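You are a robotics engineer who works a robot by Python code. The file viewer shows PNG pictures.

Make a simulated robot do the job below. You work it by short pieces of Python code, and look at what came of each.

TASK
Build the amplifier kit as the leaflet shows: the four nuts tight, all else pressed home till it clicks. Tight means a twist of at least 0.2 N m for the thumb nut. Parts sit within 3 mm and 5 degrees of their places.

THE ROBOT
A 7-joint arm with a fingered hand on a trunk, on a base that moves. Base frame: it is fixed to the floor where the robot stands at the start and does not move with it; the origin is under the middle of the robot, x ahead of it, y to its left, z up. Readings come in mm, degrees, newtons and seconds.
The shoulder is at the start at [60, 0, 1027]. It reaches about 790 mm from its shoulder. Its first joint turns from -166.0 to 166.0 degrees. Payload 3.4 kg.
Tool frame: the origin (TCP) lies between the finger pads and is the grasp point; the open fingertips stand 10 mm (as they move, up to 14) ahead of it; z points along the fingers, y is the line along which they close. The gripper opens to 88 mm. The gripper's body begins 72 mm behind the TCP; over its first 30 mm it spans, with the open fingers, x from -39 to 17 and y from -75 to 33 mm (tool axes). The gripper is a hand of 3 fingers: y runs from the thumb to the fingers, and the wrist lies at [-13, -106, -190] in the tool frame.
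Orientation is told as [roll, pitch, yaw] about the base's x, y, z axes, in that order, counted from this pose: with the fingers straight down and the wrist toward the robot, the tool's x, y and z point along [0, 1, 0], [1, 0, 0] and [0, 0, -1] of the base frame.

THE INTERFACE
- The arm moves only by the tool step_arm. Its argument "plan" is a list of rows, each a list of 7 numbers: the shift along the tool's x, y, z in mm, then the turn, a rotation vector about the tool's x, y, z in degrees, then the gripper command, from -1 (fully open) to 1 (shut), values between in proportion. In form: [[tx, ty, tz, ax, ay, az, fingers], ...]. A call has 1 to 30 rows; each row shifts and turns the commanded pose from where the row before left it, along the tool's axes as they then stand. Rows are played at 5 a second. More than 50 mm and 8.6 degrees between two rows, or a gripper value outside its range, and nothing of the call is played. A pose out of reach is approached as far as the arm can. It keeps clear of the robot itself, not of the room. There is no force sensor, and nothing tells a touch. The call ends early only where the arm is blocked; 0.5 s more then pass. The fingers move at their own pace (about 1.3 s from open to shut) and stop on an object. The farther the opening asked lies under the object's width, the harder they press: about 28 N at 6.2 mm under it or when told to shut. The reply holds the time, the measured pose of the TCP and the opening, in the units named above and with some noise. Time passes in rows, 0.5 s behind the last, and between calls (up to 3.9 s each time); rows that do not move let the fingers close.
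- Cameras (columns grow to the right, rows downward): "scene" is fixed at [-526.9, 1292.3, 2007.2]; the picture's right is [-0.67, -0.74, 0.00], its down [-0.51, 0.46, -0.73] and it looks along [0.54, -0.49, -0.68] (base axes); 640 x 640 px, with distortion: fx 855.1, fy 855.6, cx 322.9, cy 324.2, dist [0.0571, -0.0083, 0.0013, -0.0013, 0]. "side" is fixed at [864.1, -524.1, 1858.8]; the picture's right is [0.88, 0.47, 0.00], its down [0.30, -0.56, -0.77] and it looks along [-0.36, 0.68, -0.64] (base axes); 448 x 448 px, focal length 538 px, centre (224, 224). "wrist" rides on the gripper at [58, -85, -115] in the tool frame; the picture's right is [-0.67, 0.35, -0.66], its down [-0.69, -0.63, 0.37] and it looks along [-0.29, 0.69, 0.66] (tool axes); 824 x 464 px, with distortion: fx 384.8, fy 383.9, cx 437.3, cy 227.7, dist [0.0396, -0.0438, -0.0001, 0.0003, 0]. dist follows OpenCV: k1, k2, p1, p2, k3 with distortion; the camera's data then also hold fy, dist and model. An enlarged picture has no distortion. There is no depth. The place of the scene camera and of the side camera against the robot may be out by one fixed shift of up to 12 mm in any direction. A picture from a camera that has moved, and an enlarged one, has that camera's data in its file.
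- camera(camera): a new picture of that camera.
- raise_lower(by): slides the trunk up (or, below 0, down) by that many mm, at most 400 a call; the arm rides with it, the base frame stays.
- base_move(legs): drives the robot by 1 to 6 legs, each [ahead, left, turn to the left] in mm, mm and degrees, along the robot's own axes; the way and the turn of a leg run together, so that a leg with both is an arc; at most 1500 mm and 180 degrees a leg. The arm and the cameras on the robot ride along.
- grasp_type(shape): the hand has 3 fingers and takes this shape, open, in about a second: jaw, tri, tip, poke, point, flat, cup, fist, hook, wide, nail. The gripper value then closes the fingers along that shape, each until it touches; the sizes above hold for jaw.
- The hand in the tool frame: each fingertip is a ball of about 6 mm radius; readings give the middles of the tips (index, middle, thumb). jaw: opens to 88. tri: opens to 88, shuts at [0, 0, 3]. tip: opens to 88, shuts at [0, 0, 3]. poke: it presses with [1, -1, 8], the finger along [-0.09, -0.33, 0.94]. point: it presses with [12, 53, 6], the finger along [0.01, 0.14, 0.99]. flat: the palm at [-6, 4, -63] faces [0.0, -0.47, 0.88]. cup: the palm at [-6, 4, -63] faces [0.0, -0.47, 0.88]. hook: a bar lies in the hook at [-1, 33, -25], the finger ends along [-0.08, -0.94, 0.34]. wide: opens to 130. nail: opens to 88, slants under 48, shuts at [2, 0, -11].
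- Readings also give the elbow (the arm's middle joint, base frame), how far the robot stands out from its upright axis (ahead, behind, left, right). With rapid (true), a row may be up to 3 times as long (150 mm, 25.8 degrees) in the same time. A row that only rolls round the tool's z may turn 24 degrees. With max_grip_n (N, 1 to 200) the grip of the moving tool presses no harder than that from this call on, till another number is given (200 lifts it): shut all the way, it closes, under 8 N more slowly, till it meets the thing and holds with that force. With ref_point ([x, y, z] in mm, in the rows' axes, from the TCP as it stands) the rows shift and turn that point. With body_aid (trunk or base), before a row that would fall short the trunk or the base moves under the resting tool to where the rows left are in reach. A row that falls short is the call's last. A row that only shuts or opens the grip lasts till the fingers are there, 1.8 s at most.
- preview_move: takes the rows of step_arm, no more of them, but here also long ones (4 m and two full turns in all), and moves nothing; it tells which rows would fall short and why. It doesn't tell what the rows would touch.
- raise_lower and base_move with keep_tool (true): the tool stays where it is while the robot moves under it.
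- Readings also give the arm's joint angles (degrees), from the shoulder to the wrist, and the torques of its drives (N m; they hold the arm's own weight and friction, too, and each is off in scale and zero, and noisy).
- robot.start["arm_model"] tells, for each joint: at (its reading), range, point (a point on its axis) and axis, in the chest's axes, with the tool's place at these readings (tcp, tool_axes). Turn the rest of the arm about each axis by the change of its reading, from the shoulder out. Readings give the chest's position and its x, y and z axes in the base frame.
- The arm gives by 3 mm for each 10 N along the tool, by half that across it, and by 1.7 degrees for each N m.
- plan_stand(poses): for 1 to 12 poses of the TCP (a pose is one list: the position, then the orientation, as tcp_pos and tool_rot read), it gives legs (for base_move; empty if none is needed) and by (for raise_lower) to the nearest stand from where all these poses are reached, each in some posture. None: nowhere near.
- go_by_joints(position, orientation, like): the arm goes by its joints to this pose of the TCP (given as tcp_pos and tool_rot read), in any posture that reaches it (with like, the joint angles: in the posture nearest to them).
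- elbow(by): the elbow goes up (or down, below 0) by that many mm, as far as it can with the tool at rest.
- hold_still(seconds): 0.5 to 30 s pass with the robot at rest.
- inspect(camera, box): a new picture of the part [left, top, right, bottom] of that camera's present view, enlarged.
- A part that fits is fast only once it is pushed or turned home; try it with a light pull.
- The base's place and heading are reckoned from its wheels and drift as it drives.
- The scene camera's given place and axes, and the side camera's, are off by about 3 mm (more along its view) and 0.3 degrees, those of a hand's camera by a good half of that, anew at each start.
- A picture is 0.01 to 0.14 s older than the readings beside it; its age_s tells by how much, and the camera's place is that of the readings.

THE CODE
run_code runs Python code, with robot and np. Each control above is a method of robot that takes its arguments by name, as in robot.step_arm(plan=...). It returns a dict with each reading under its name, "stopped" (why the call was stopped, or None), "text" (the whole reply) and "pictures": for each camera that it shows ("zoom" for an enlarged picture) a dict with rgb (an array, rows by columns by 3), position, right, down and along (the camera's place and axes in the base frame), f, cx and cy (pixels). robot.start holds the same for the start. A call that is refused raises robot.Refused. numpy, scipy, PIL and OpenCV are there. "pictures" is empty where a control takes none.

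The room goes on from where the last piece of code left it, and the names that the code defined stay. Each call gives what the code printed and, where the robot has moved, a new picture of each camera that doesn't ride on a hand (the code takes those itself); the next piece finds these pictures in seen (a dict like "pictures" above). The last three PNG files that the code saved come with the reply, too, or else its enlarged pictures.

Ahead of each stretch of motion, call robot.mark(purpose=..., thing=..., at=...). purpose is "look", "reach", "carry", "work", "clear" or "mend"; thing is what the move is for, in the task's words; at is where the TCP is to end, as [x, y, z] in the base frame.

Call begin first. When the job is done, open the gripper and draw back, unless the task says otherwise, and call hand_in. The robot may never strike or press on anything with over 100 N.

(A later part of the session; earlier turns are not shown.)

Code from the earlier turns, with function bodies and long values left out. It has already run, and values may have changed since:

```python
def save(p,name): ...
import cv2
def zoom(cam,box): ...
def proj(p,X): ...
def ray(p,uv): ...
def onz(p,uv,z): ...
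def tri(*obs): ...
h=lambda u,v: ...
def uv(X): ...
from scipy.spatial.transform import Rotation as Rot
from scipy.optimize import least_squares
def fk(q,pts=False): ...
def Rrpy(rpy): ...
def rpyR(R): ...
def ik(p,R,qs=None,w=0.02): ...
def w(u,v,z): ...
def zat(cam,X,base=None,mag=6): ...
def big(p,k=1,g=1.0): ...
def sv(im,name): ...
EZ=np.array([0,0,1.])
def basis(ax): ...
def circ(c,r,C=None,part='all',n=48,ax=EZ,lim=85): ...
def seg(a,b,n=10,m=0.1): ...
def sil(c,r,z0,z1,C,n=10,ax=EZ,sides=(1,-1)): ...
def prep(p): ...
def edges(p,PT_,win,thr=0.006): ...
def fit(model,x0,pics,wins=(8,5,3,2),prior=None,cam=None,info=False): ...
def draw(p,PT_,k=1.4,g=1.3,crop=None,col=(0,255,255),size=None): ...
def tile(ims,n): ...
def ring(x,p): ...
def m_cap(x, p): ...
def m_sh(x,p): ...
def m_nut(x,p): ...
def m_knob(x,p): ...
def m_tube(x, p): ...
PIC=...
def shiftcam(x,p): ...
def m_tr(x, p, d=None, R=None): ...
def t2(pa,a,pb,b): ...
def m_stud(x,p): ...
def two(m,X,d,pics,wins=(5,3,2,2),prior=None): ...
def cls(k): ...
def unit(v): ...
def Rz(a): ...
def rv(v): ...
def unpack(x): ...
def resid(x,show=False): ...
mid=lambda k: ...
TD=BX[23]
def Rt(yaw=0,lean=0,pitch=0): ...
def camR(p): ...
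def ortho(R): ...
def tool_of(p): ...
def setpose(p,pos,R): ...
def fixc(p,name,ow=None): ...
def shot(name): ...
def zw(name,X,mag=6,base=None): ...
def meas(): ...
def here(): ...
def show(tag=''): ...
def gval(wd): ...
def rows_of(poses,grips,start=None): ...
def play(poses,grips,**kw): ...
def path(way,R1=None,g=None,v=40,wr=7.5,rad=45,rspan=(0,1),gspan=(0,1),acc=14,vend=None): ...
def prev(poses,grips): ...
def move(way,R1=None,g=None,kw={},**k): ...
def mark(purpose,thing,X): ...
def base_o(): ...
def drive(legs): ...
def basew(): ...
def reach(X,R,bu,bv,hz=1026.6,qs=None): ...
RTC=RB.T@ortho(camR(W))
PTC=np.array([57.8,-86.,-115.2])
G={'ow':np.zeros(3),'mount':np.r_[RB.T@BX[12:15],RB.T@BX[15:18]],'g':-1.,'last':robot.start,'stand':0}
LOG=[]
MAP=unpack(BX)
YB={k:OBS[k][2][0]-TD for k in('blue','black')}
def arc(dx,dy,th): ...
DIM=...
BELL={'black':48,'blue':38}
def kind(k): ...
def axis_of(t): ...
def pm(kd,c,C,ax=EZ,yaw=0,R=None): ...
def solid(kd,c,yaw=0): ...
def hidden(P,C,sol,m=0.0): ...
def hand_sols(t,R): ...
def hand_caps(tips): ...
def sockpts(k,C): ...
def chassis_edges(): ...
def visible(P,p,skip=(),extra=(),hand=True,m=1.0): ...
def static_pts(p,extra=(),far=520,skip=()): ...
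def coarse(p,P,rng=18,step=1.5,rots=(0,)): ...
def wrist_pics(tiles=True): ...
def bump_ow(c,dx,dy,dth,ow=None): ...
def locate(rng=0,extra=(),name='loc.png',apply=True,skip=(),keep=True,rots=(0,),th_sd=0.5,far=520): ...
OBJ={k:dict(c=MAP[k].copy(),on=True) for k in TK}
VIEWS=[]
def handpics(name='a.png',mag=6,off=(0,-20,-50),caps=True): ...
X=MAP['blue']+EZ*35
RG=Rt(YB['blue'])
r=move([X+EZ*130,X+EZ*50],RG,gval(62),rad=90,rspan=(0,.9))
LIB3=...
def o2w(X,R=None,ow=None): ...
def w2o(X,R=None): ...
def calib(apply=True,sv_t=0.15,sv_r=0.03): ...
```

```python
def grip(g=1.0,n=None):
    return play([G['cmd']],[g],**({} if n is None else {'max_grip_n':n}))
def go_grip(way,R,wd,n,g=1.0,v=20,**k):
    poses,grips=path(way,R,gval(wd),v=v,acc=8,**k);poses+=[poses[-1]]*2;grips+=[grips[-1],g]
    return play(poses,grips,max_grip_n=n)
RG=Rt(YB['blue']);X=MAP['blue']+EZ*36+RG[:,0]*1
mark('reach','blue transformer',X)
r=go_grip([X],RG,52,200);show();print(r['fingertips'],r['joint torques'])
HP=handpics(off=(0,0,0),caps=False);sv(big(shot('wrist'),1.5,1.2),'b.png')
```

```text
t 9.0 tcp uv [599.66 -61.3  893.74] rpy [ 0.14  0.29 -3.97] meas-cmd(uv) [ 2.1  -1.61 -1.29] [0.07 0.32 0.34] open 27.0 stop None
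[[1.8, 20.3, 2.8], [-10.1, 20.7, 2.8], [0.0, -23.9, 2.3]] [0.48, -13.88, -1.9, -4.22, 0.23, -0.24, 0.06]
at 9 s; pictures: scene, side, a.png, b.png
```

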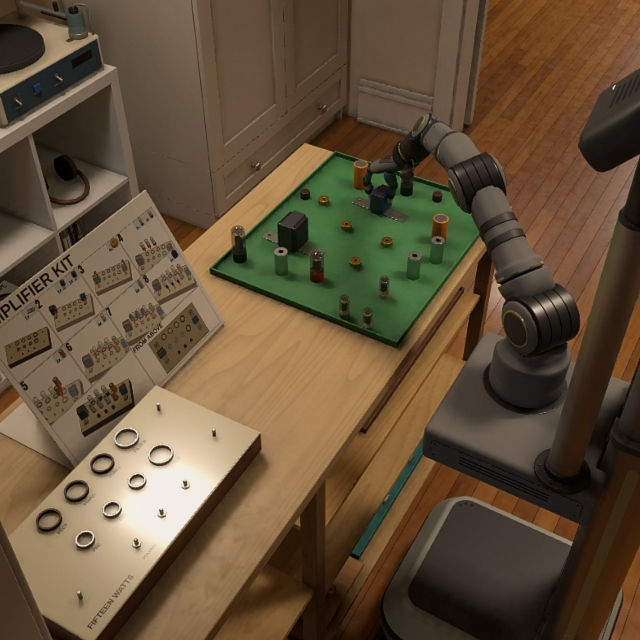

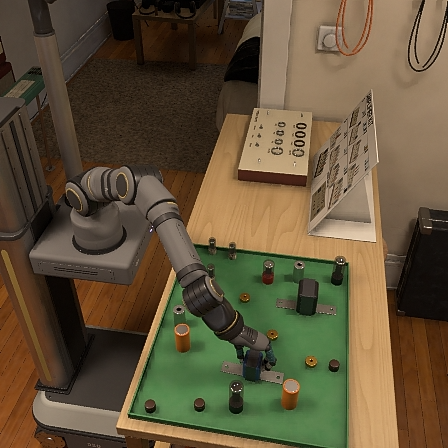

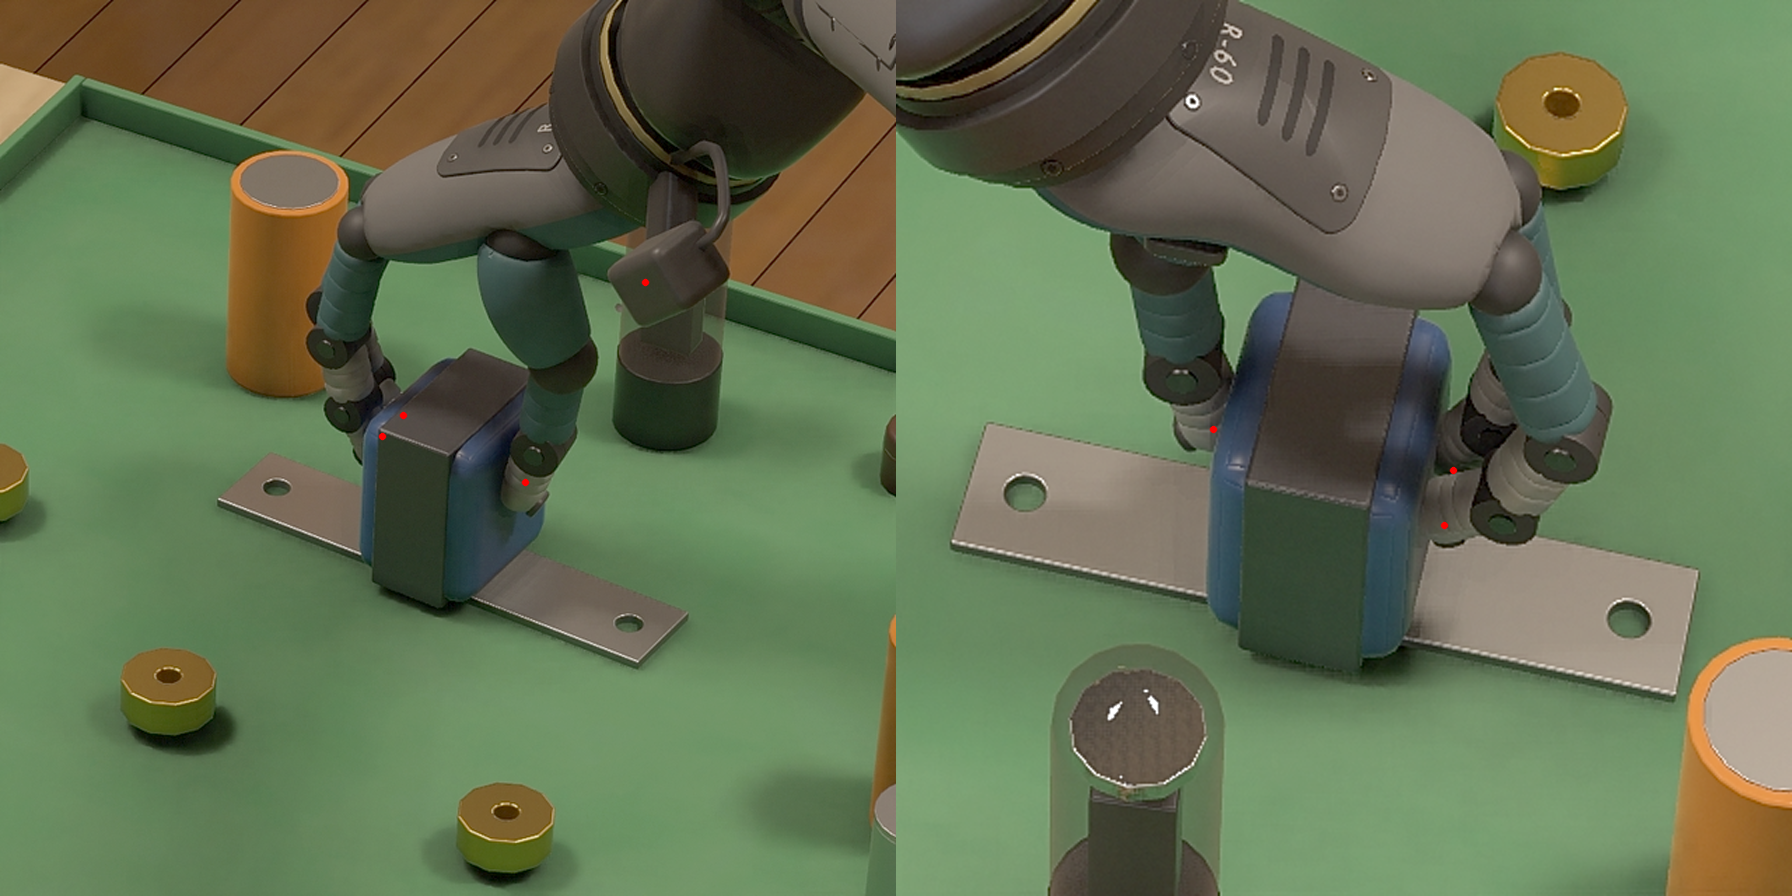

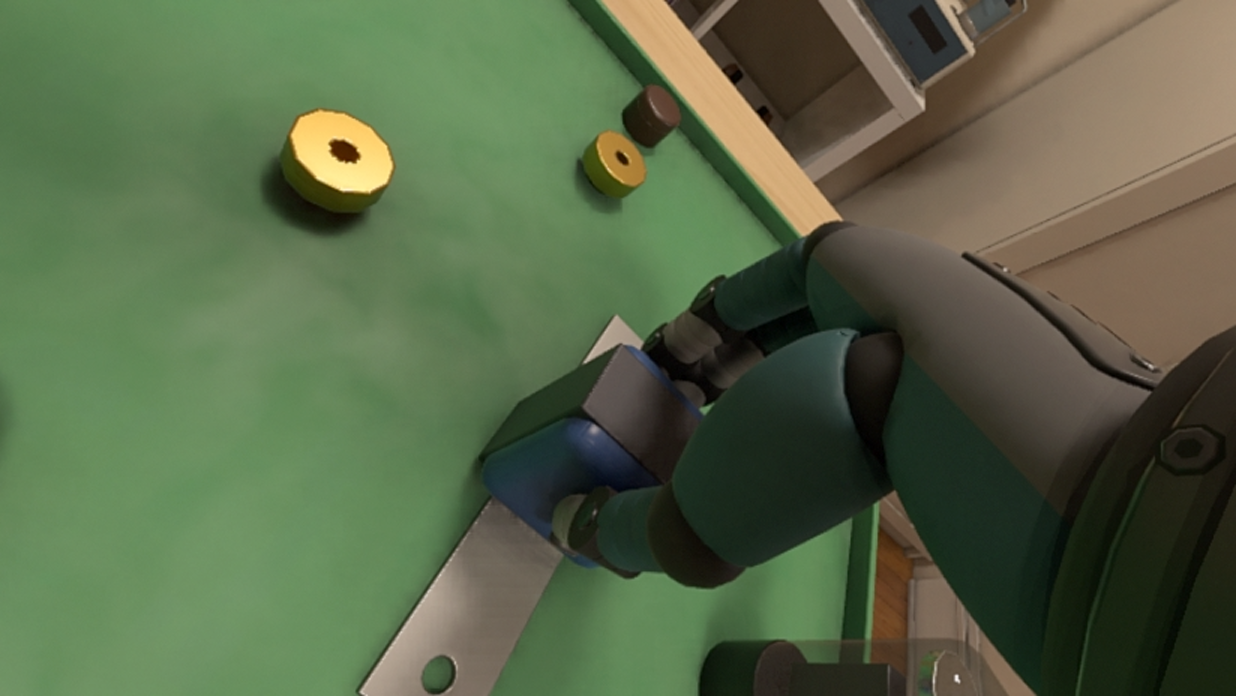

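```python
t,R=here();H0=(R.T@(MAP['blue']-t),R.T@Rz(OBJ['blue']['yaw']));print(H0[0])
OBJ['blue']['on']=False
cB=(MAP['studBlueFront']+MAP['studBlueBack'])/2
RP=Rt(0);X=cB+EZ*11-RP@H0[0]
mark('carry','blue transformer',cB+EZ*(904-917.3)-RP@H0[0])
r=move([np.r_[t[:2],1000],np.r_[X[:2],1000],X],RP,rad=70,v=40,acc=8);show();print(r['fingertips'],r['joint angles'])
HP=handpics(off=(0,0,20),caps=False);sv(big(shot('wrist'),1.5,1.2),'b.png')
```

```text
[ 0.36 -2.04 34.72]
 t 15.7 tcp uv [582.09 701.56 960.76] rpy [0.07 0.05 0.05] meas-cmd(uv) [ 1.07 -1.05 -2.28] [0.05 0.07 0.05] open 24.9 stop None
[[7.4, 21.4, 3.6], [-9.6, 19.7, 3.0], [2.1, -23.8, 2.8]] [-61.0, 49.4, -27.3, 54.8, -7.4, 52.8, 50.5]
at 16 s; pictures: scene, side, a.png, b.png
```

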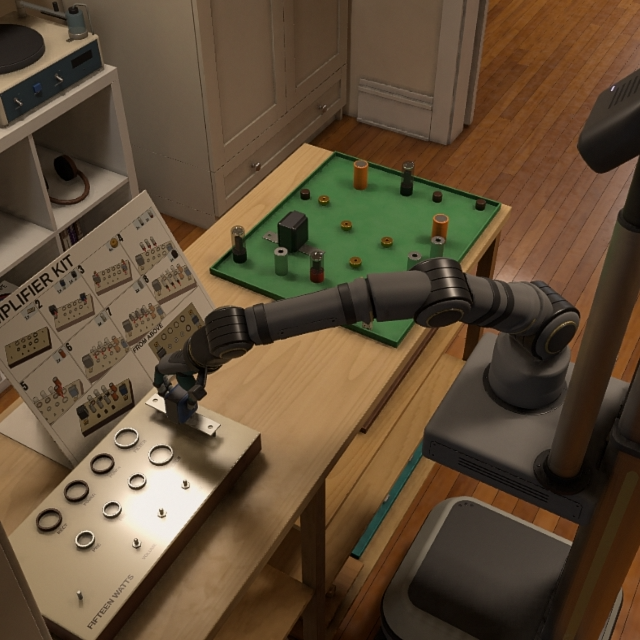

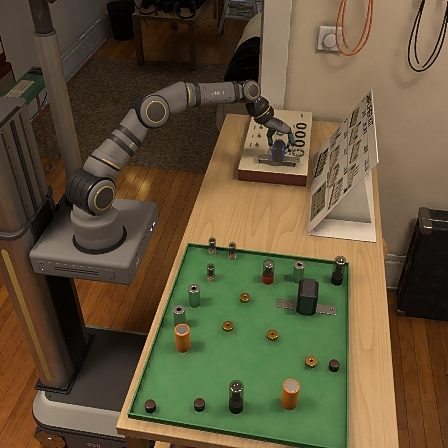

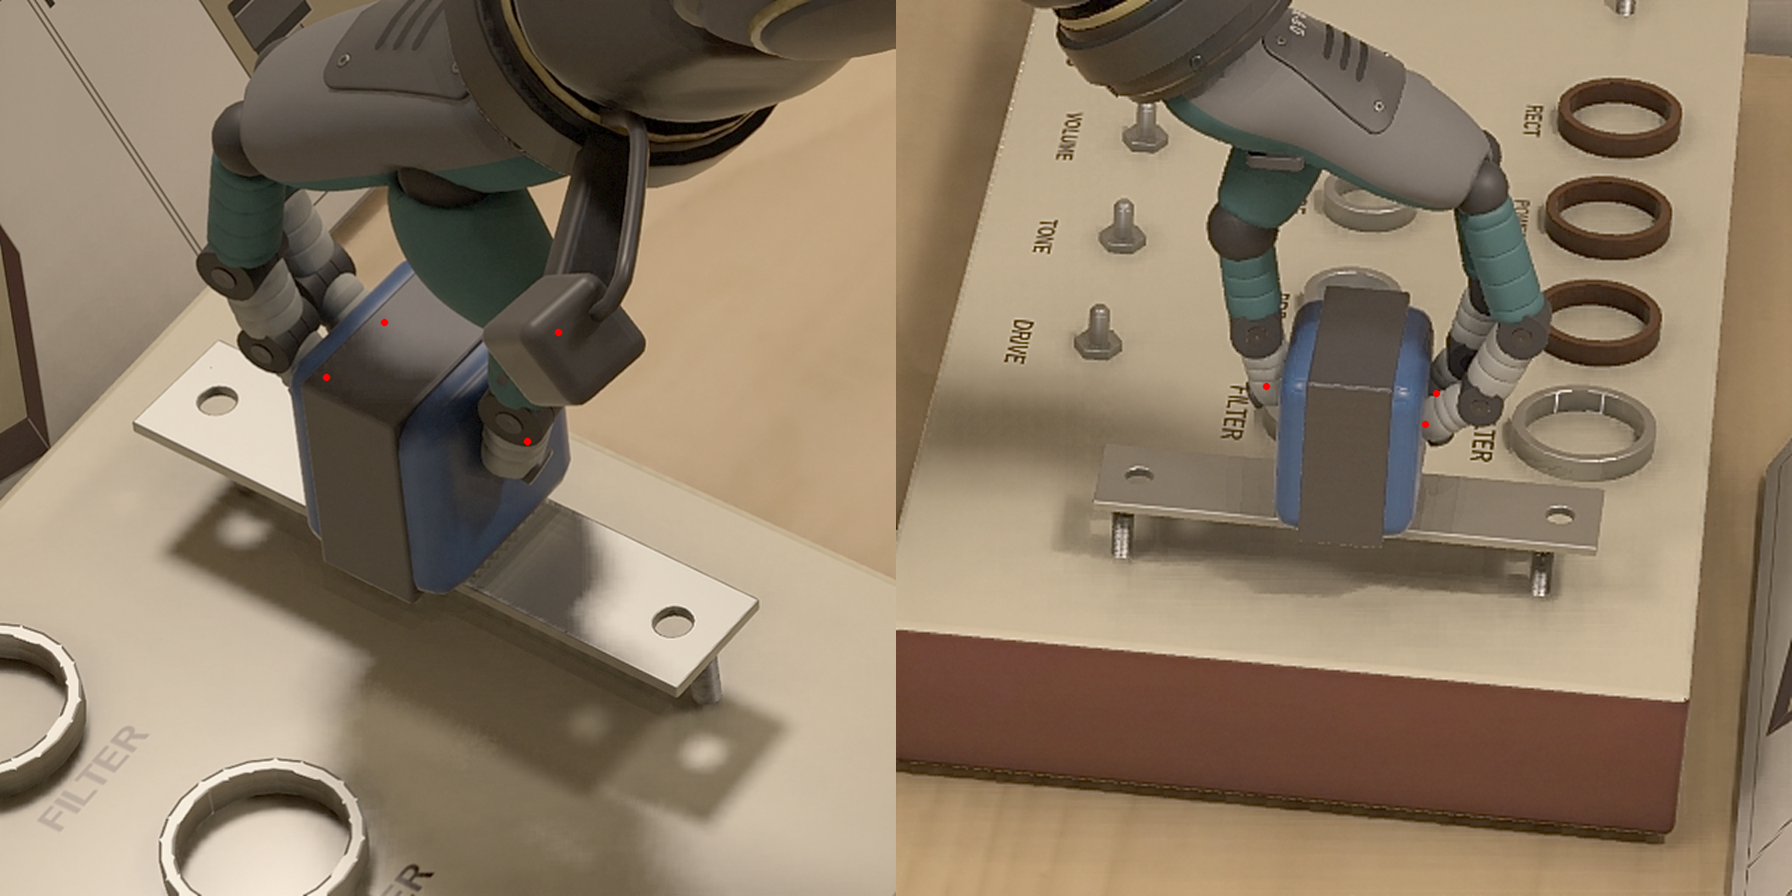

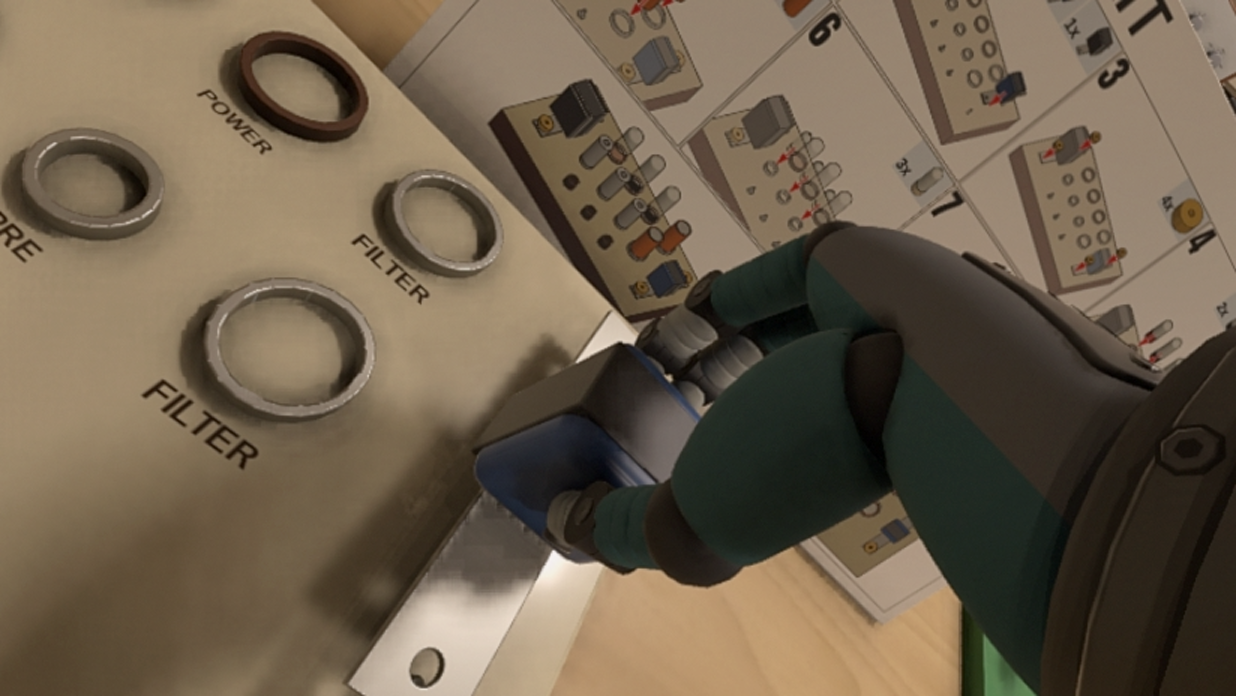

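```python
LIB4=r'''
def tr_pts(kd,c,R,C):
    s,L,Wp,ct,cw,hh,rh=DIM[kd];e1,e2,e3=R.T;P=lambda i,j,k:c+i*e1+j*e2+k*e3;l=R.T@(C-c);o=[];th=2.4
    for k in(1,-1):
        h0=P(k*s/2,0,0);o+=[circ(h0,rh,C,'front',n=24,ax=e3),circ(h0,rh,C,'back',n=24,ax=e3)]
        o.append(seg(P(k*L/2,-Wp/2,0),P(k*L/2,Wp/2,0),10) if k*l[0]<L/2 else seg(P(k*L/2,-Wp/2,-th),P(k*L/2,Wp/2,-th),10))
        for j in(1,-1):
            z=0 if j*l[1]<Wp/2 else -th;o.append(seg(P(k*L/2,j*Wp/2,z),P(k*(BELL[kd]/2+6),j*Wp/2,z),14))
        o+=[seg(P(k*ct/2,-cw/2,hh),P(k*ct/2,cw/2,hh),16),seg(P(-ct/2,k*cw/2,hh),P(ct/2,k*cw/2,hh),8)]
        if k*l[1]>cw/2: o+=[seg(P(j*ct/2,k*cw/2,2),P(j*ct/2,k*cw/2,hh),12) for j in(1,-1)]
    return np.vstack(o)
def part_pts(kd,c,R,C): return tr_pts(kd,c,R,C) if kd in BELL else pm(kd,c,C,R[:,2])
def cen_of(kd,c,R):
    d=DIM[kd];return c+R[:,2]*(20 if kd in BELL else -d[1]/2 if kd in('cap','sh','nut','knob') else (d[2]-d[1])/2-5)
def part_pics(kd,c,R,cams=('scene','side','wrist')):
    ps=[];X=cen_of(kd,c,R)
    for n in cams:
        if n=='wrist':
            b=shot('wrist');ps.append(zw(n,X,1.3 if kd in BELL else 2.0 if kd in('cap','sh','pw','red') else 2.8,b))
        else: ps.append(zw(n,X))
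    return ps
def fit_part(kd,c,R,ps=None,name='a.png',skip=(),hand=True,tilt_sd=3.,pos_sd=5.,search=2.5,extra=(),z_sd=None,wins=(9,6,4,2.5,2),hm=0.):
    ps=ps or part_pics(kd,c,R);X0=cen_of(kd,c,R)
    def pose(x):
        Q=rv(x[3:6]);return X0+Q@(c-X0)+x[:3],Q@R
    def setvis(x):
        cc,RR=pose(x)
        for p in ps:
            P=part_pts(kd,cc,RR,p['position']);ok=visible(P,p,skip,extra,hand,hm)
            if kd in BELL: ok&=~hidden(P[:,:3],p['position'],('b',cc+RR[:,2]*(DIM[kd][5]/2),np.array([BELL[kd]/2,DIM[kd][4]/2-1,DIM[kd][5]/2-2]),np.degrees(np.arctan2(RR[1,0],RR[0,0]))))|(((P[:,:3]-cc)@RR[:,2])>1)
            p['ok']=ok;p['C0']=(cc,RR,P)
    def model(x,p):
        cc,RR=pose(x);c0,R0_,P=p['C0'];P=P[p['ok']];Q=RR@R0_.T
        return np.hstack([(P[:,:3]-c0)@Q.T+cc,P[:,3:]@Q.T])
    pr=[pos_sd,pos_sd,z_sd or pos_sd,tilt_sd,tilt_sd,3. if kd in BELL else 1e-3];best=None
    starts=[np.zeros(6)]+([np.r_[search*np.array(d),0,0,0] for d in((1,0,0),(-1,0,0),(0,1,0),(0,-1,0),(0,0,1),(0,0,-1))] if search else [])
    for x0 in starts:
        setvis(x0);pp=[p for p in ps if p['ok'].sum()>3]
        x,st=fit(model,x0,pp,wins=wins,prior=pr)
        if best is None or st[1]>best[1][1]: best=(x,st)
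    x=best[0];setvis(x);pp=[p for p in ps if p['ok'].sum()>3];x,st,sd=fit(model,x,pp,wins=(3,2,2),prior=pr,info=True);cc,RR=pose(x)
    ea=uv(RR[:,2]);print('part',kd,'uv',uv(cc),'lean to u,v (deg)',np.degrees(ea[:2]),'yaw',round(np.degrees(np.arctan2(RR[1,0],RR[0,0]))-TD,2),st,'sd',sd,[(p['name'],int(p['ok'].sum())) for p in ps])
    if name:
        ims=[]
        for p in pp:
            a=proj(p,part_pts(kd,cc,RR,p['position'])[:,:3]);P=model(x,p);k_=(a.max(0)-a.min(0)).max()
            b=proj(p,P[:,:3]);ims.append(draw(p,P,crop=int(max(10,(k_-(b.max(0)-b.min(0)).max())/2+0.15*k_)),size=600,g=1.4))
        sv(tile(ims,3),name)
    return cc,RR
def predicted():
    t,R=here();return t+R@G['held'][0],R@G['held'][1]
def set_held(c,Rp):
    t,R=here();G['held']=(R.T@(c-t),R.T@Rp)
'''
exec(LIB4);open('lib4.py','w').write(LIB4)
G['held']=H0;c,Rp=predicted()
p=locate(extra=[solid('blue',c,TD)]);calib()
c,Rp=predicted();print(uv(c))
c,Rp=fit_part('blue',c,Rp);set_held(c,Rp);print(G['held'][0],H0[0],uv(cB))
```

```text
locate: tcp shift uv [ 0.98  0.82 -0.  ] dth 0.02 (0.45, 0.75) n 468 | 6dof uv [ 0.11 -0.   -0.66] [ 0.02  0.15 -0.07] (0.45, 0.79) sd [0.12 0.08 0.04 0.23]
 view 0 stand 1 med 0.25 [-0.28 -0.1  -0.3  -0.02  0.09 -0.08]
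 view 1 stand 1 med 0.36 [ 0.32 -0.34  0.39 -0.02 -0.08  0.06]
 view 2 stand 1 med 0.43 [-0.04  0.44 -0.09  0.03 -0.    0.02]
mount [ 1.5   2.81 -0.25  0.13 -0.26  0.04] dz 1.7614953089764847 sd [1.44 1.32 1.44 0.03 0.03 0.03 1.44]
[579.3  701.97 925.99]
part blue uv [582.39 704.83 925.08] lean to u,v (deg) [-0.36 -2.85] yaw -0.59 (0.38, 0.81) sd [0.05 0.05 0.07 0.09 0.07 0.07] [('scene', 169), ('side', 196), ('wrist', 115)]
[ 3.22  1.04 35.63] [ 0.36 -2.04 34.72] [578.96 702.96 917.32]
at 16 s; pictures: loc.png, a.png
```

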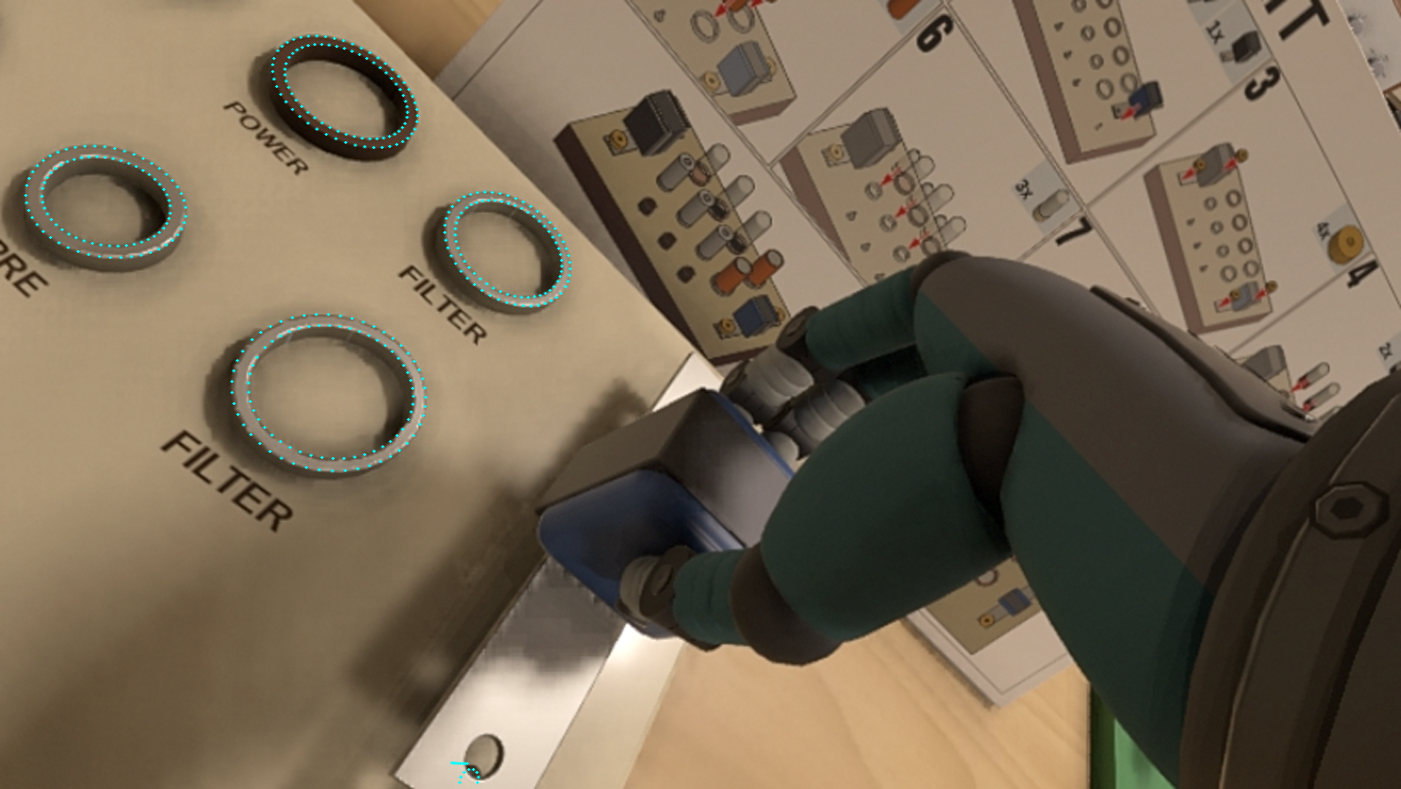

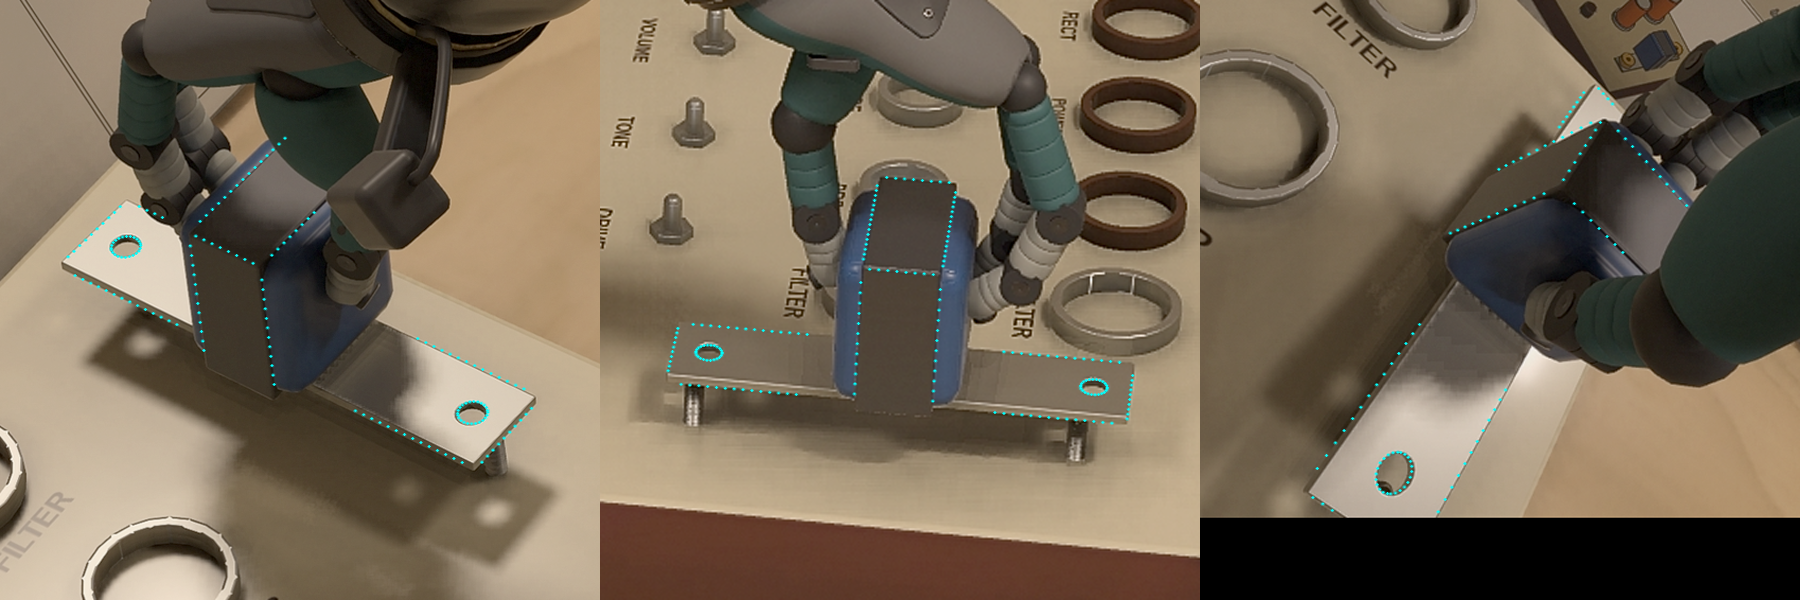

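```python
LIB5=r'''
def TT(ow=None):
    ow=G['ow'] if ow is None else ow;Q=Rz(ow[2]);t=np.array([ow[0],ow[1],G['dz']]);c,l=G['loc'];L=rv([l[1],l[2],0])
    return L@Q,L@(t-c)+c+EZ*l[0]
def o2w(X,R=None,ow=None):
    Q,t=TT(ow);Y=Q@np.array(X,float)+t
    return Y if R is None else (Y,Q@R)
def w2o(X,R=None):
    Q,t=TT();Y=Q.T@(np.array(X,float)-t)
    return Y if R is None else (Y,Q.T@R)
def locate(rng=0,extra=(),name='loc.png',skip=(),keep=True,rots=(0,),th_sd=0.3,far=450,z_sd=0.5,t_sd=0.08,xy_sd=20):
    raw=wrist_pics();before=here()[0];ow0=G['ow'].copy();G['loc']=(np.zeros(3),np.zeros(3));p=fixc(raw[0],'wrist')
    if rng:
        s,dx,dy,ro=coarse(p,static_pts(p,extra,far,skip),rng,1.0,rots);G['ow']=bump_ow(p['position'],-dx,-dy,-ro);print('coarse',round(s,3),round(dx,1),round(dy,1),ro)
    ps=[fixc(q,'wrist') for q in raw[1:]]
    for q in ps:q['P']=static_pts(q,extra,far,skip)
    ps=[q for q in ps if len(q['P'])>5];c=here()[0]
    def cam(x,q):
        Q=rv([x[4],x[5],0])@Rz(x[2]);return setpose(q,Q@(q['position']-c)+c+[x[0],x[1],x[3]],Q@camR(q))
    k_=0.35
    x,st,sd=fit(lambda x,q:q['P'],np.zeros(6),ps,wins=(8,5,3,2.5,2),cam=cam,prior=np.array([xy_sd,xy_sd,th_sd,z_sd,t_sd,t_sd])*k_,info=True)
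    G['ow']=bump_ow(c,*x[:3])
    if keep:
        E=[]
        for q in ps:
            e,n,wt=edges(cam(x,q),q['P'],2);k=wt>0;E.append(({a:b for a,b in q.items() if a in('f','cx','cy','raw')},q['P'][k,:3],e[k],n[k],wt[k]))
        VIEWS.append(dict(stand=G['stand'],E=E,ow=G['ow'].copy()))
    G['loc']=(c+[x[0],x[1],0],x[3:6].copy())
    print('locate: tcp shift uv',uv(here()[0]-before),'dth',round(G['ow'][2]-ow0[2],2),'loc',x[3:6],st,'n',sum(len(q['P']) for q in ps),'sd',sd[:4])
    p=fixc(raw[0],'wrist')
    if name: sv(draw(p,static_pts(p,extra,far,skip),k=1.5,g=1.2),name)
    return p
'''
exec(LIB5);open('lib5.py','w').write(LIB5);G['loc']=(np.zeros(3),np.zeros(3))
for k in('blue','black'):
    ps=[fixc(p,n) for p,n in zip(PIC[k],('scene','side'))];d0=list(DIM[k])
    def mm(x,p):
        DIM[k]=[d0[0]]+list(x[4:]);return tr_pts(k,x[:3],Rz(x[3]),p['position'])[p['ok']]
    for p in ps:
        P=tr_pts(k,MAP[k],Rz(OBJ[k]['yaw']),p['position']);p['ok']=~hidden(P[:,:3],p['position'],solid(k,MAP[k],OBJ[k]['yaw']))|(P[:,2]>MAP[k][2]+1)
    x,st=fit(mm,np.r_[MAP[k],OBJ[k]['yaw'],d0[1]-1,26,d0[3:]],ps,wins=(4,3,2,2));mm(x,ps[0]);print(k,x[:3]-MAP[k],x[3]-OBJ[k]['yaw'],np.array(DIM[k]),st)
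    OBJ[k]['c']=x[:3].copy();OBJ[k]['yaw']=x[3]
G['mount'][:2]=[0.5,0.2]
p=locate(extra=[solid('blue',c,TD)],keep=False,rng=5)
c,Rp=fit_part('blue',c,Rp);set_held(c,Rp);print(G['held'][0],uv(cB))
c2,Rp2=fit_part('blue',c,Rp,ps=part_pics('blue',c,Rp,('scene','side')),name=None)
```

```text
blue [0.02 0.04 0.96] -0.10463182651840519 [114.   134.89  25.65  22.88  46.75  49.54   3.86] (0.42, 0.83)
black [-0.17 -0.    0.99] -0.05359393598255835 [124.   145.08  25.35  28.26  59.73  65.97   3.46] (0.4, 0.79)
coarse 0.163 -2.0 -2.0 0
locate: tcp shift uv [ 2.83  1.34 -0.57] dth 0.05 loc [-0.57  0.19 -0.  ] (0.39, 0.78) n 468 sd [0.09 0.08 0.04 0.2 ]
part blue uv [582.28 704.97 925.96] lean to u,v (deg) [-0.16 -3.09] yaw -0.87 (0.44, 0.76) sd [0.06 0.06 0.08 0.14 0.08 0.06] [('scene', 165), ('side', 196), ('wrist', 113)]
[ 1.91 -1.93 34.19] [578.96 702.96 917.32]
part blue uv [582.26 704.98 925.98] lean to u,v (deg) [-0.17 -2.97] yaw -0.87 (0.37, 0.74) sd [0.07 0.07 0.08 0.13 0.08 0.09] [('scene', 165), ('side', 196)]
at 16 s; pictures: loc.png, a.png
```

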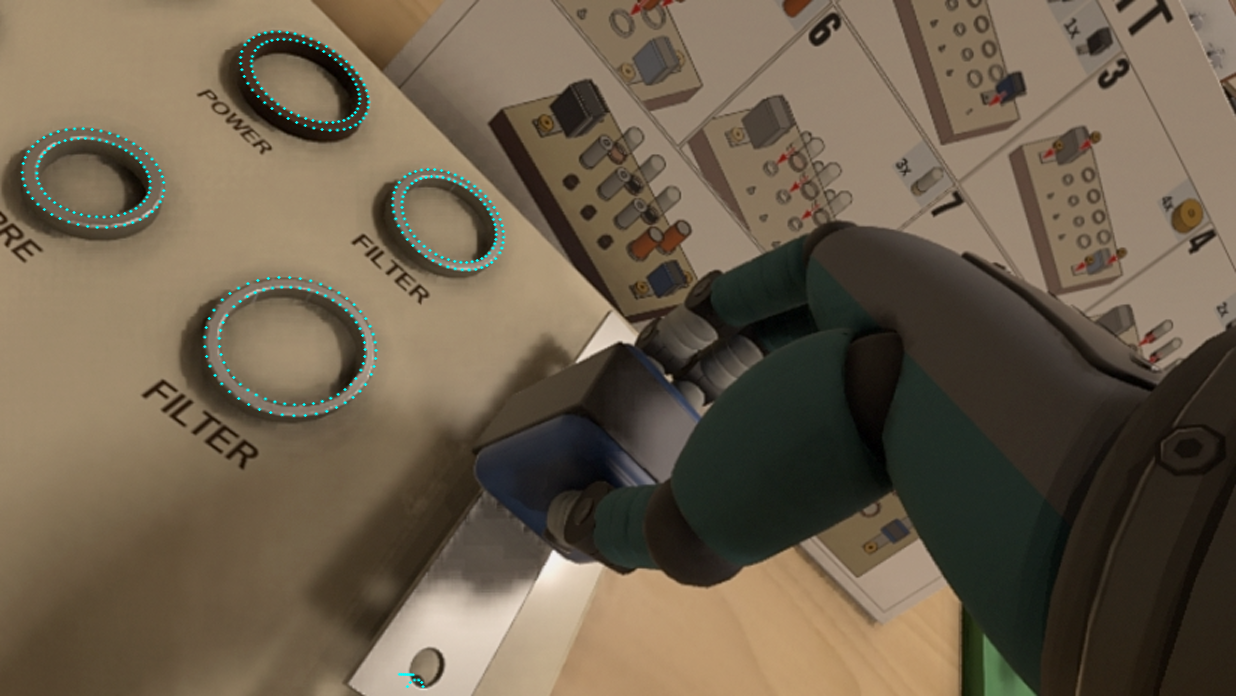

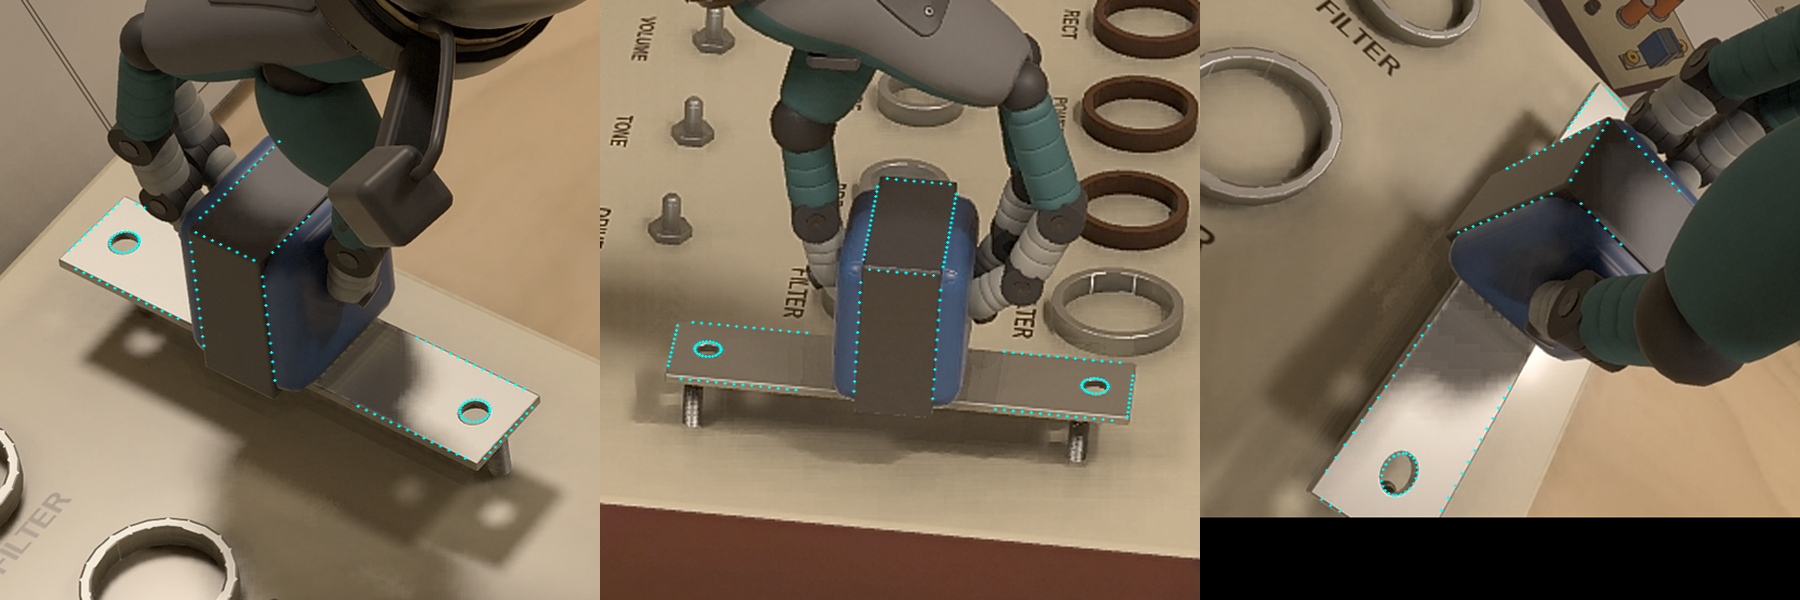

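```python
def align(a,b):
    v=np.cross(a,b);s=np.linalg.norm(v);return np.eye(3) if s<1e-9 else Rot.from_rotvec(v/s*np.arctan2(s,a@b)).as_matrix()
def cmd_for(c,Rp,c1,R1=None,pivot=None):
    """commanded world pose that takes the part from (c,Rp) to (c1,R1); R1 None: just upright"""
    Q=align(Rp[:,2],EZ) if R1 is None else R1@Rp.T
    t,R=here();tc,Rc=o2w(*G['cmd']);return Q@(t-c)+c1+(tc-t),Q@Rc
X,R=cmd_for(c,Rp,np.r_[cB[:2],921.8],Rz(TD))
r=move([X],R,v=4,acc=4,wr=1.5);show()
c,Rp=fit_part('blue',*predicted(),search=1);set_held(c,Rp);print(G['held'][0],uv(cB))
```

```text
t 17.0 tcp uv [581.34 703.08 958.48] rpy [-2.88  0.17  0.9 ] meas-cmd(uv) [ 1.43 -0.74  0.17] [-0.18  0.09  0.05] open 24.4 stop None
part blue uv [579.55 702.5  923.68] lean to u,v (deg) [0.32 0.56] yaw 2.95 (0.43, 0.73) sd [0.06 0.06 0.08 0.15 0.09 0.08] [('scene', 163), ('side', 196), ('wrist', 111)]
[ 1.2 -1.7 34.8] [578.96 702.96 917.32]
at 17 s; pictures: scene, side, a.png
```

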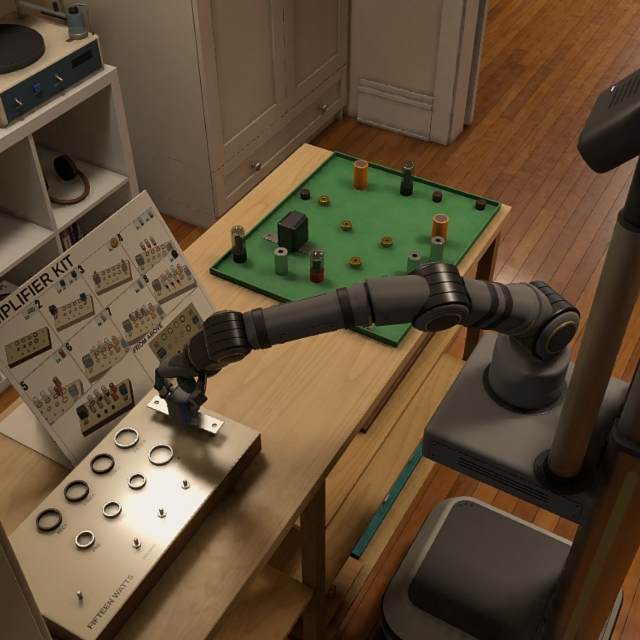

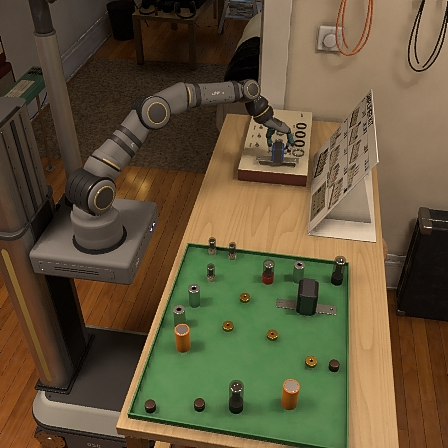

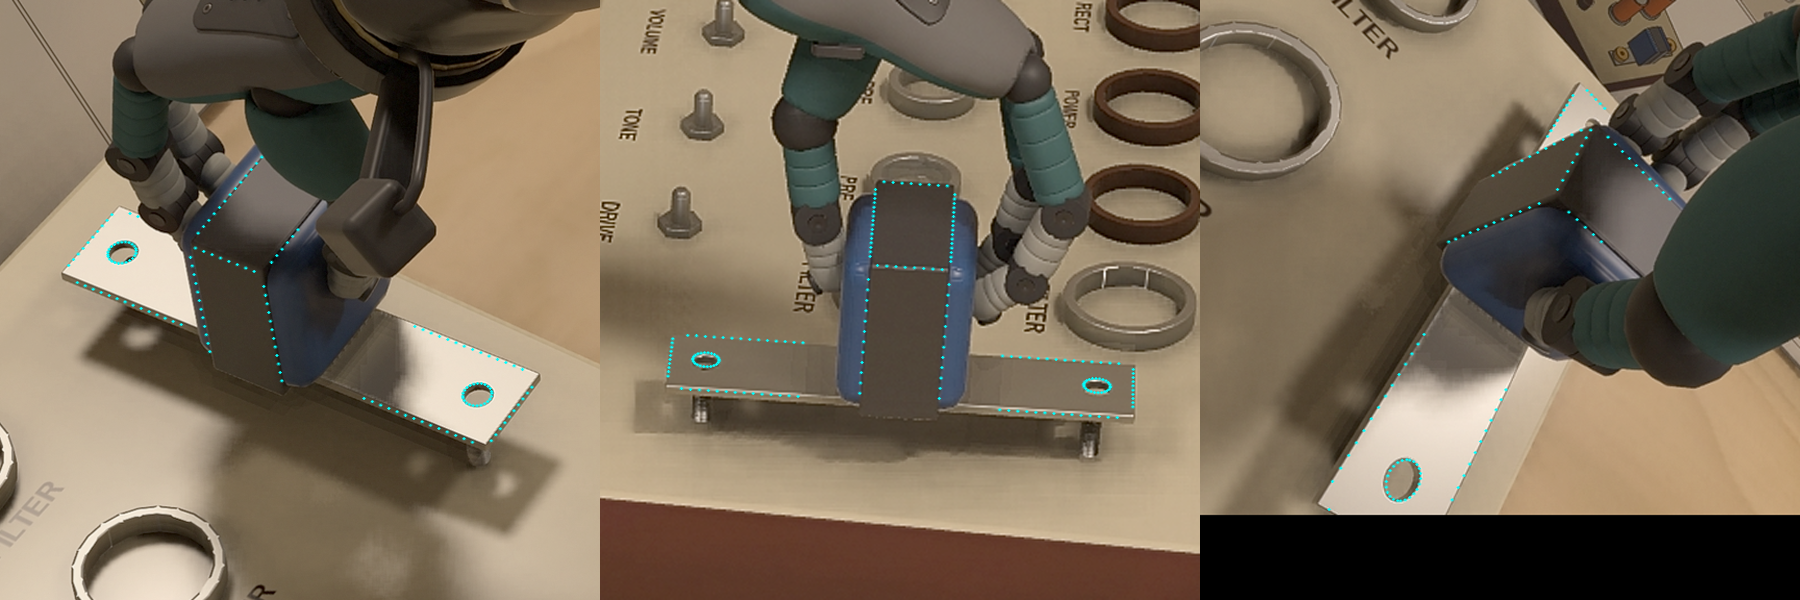

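```python
for r,m,cm,ow in LOG: print(r['time'],r['gripper_width'],r['fingertips'],r['joint torques'])
HP=handpics(off=(0,0,10),caps=False)
p=zw('wrist',here()[0],3);sv(big(p,1.5,1.8),'b.png')
```

```text
2.7 87.3 [[4.5, 49.2, 2.4], [-8.7, 50.0, 3.8], [-0.2, -50.2, 0.2]] [-0.12, -1.82, -0.2, -4.08, 0.09, -0.48, 0.02]
6.0 63.3 [[4.7, 37.2, 3.3], [-9.2, 37.1, 2.6], [-0.1, -38.5, 3.3]] [-0.38, -14.28, -1.76, -3.79, 0.24, -0.21, 0.06]
9.0 27.0 [[1.8, 20.3, 2.8], [-10.1, 20.7, 2.8], [0.0, -23.9, 2.3]] [0.48, -13.88, -1.9, -4.22, 0.23, -0.24, 0.06]
15.7 24.9 [[7.4, 21.4, 3.6], [-9.6, 19.7, 3.0], [2.1, -23.8, 2.8]] [-0.58, -17.41, -3.0, -5.32, -0.5, -0.93, 0.12]
17.0 24.4 [[7.4, 21.4, 3.6], [-9.2, 21.0, 3.1], [-0.6, -24.3, 2.4]] [-0.5, -16.66, -2.8, -5.58, -0.52, -0.69, 0.1]
at 17 s; pictures: a.png, b.png
```

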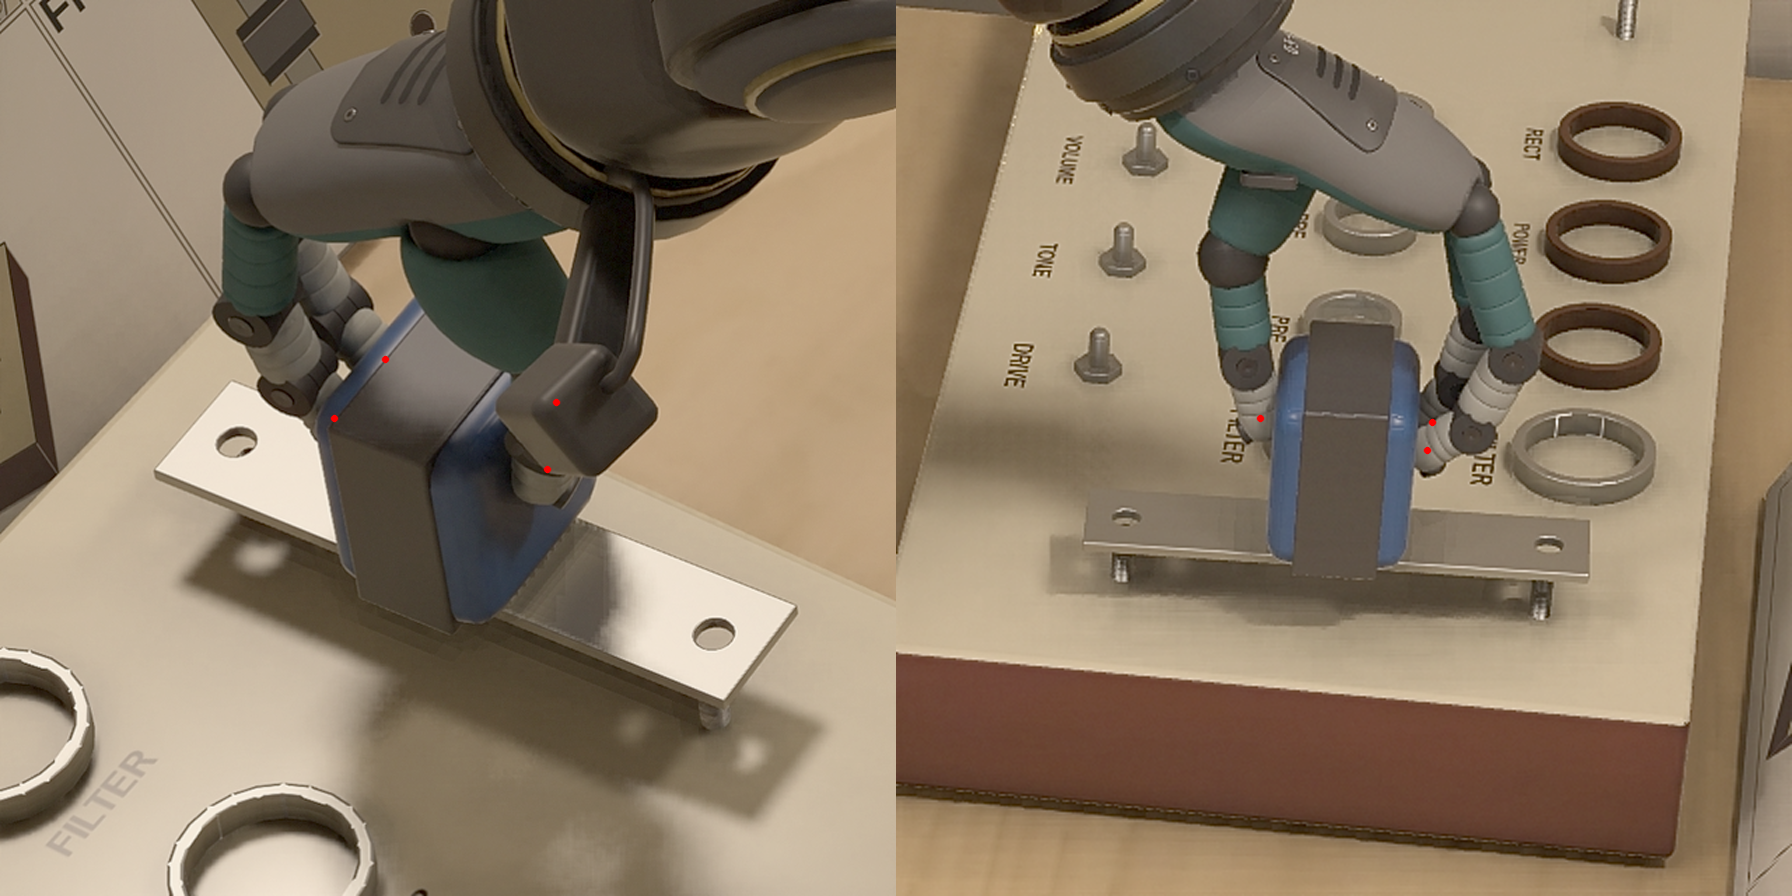

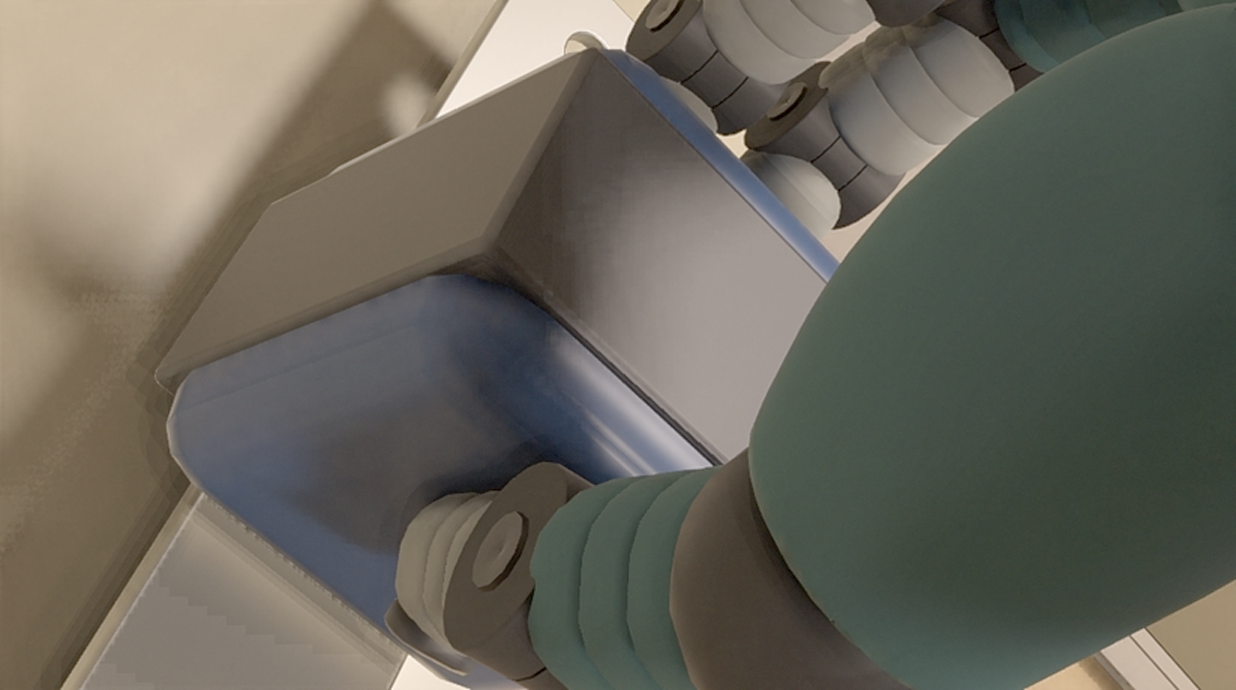

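```python
X,R=cmd_for(c,Rp,np.r_[cB[:2],920.8],Rz(TD))
r=move([X],R,v=4,acc=4,wr=1.5);show();print(r['fingertips'])
c,Rp=fit_part('blue',*predicted(),search=1);set_held(c,Rp);print(G['held'][0],uv(cB))
```

```text
t 18.2 tcp uv [581.5  702.68 954.19] rpy [-2.05 -0.56 -2.  ] meas-cmd(uv) [ 2.36 -1.19 -1.26] [ 0.01 -0.22  0.11] open 24.7 stop None
[[8.0, 19.9, 3.4], [-7.7, 20.5, 2.6], [0.8, -23.9, 3.2]]
part blue uv [579.31 703.57 919.85] lean to u,v (deg) [-0.35 -0.5 ] yaw 0.66 (0.45, 0.72) sd [0.07 0.06 0.08 0.13 0.09 0.08] [('scene', 163), ('side', 196), ('wrist', 112)]
[ 2.04 -2.56 34.26] [578.96 702.96 917.32]
at 18 s; pictures: scene, side, a.png
```

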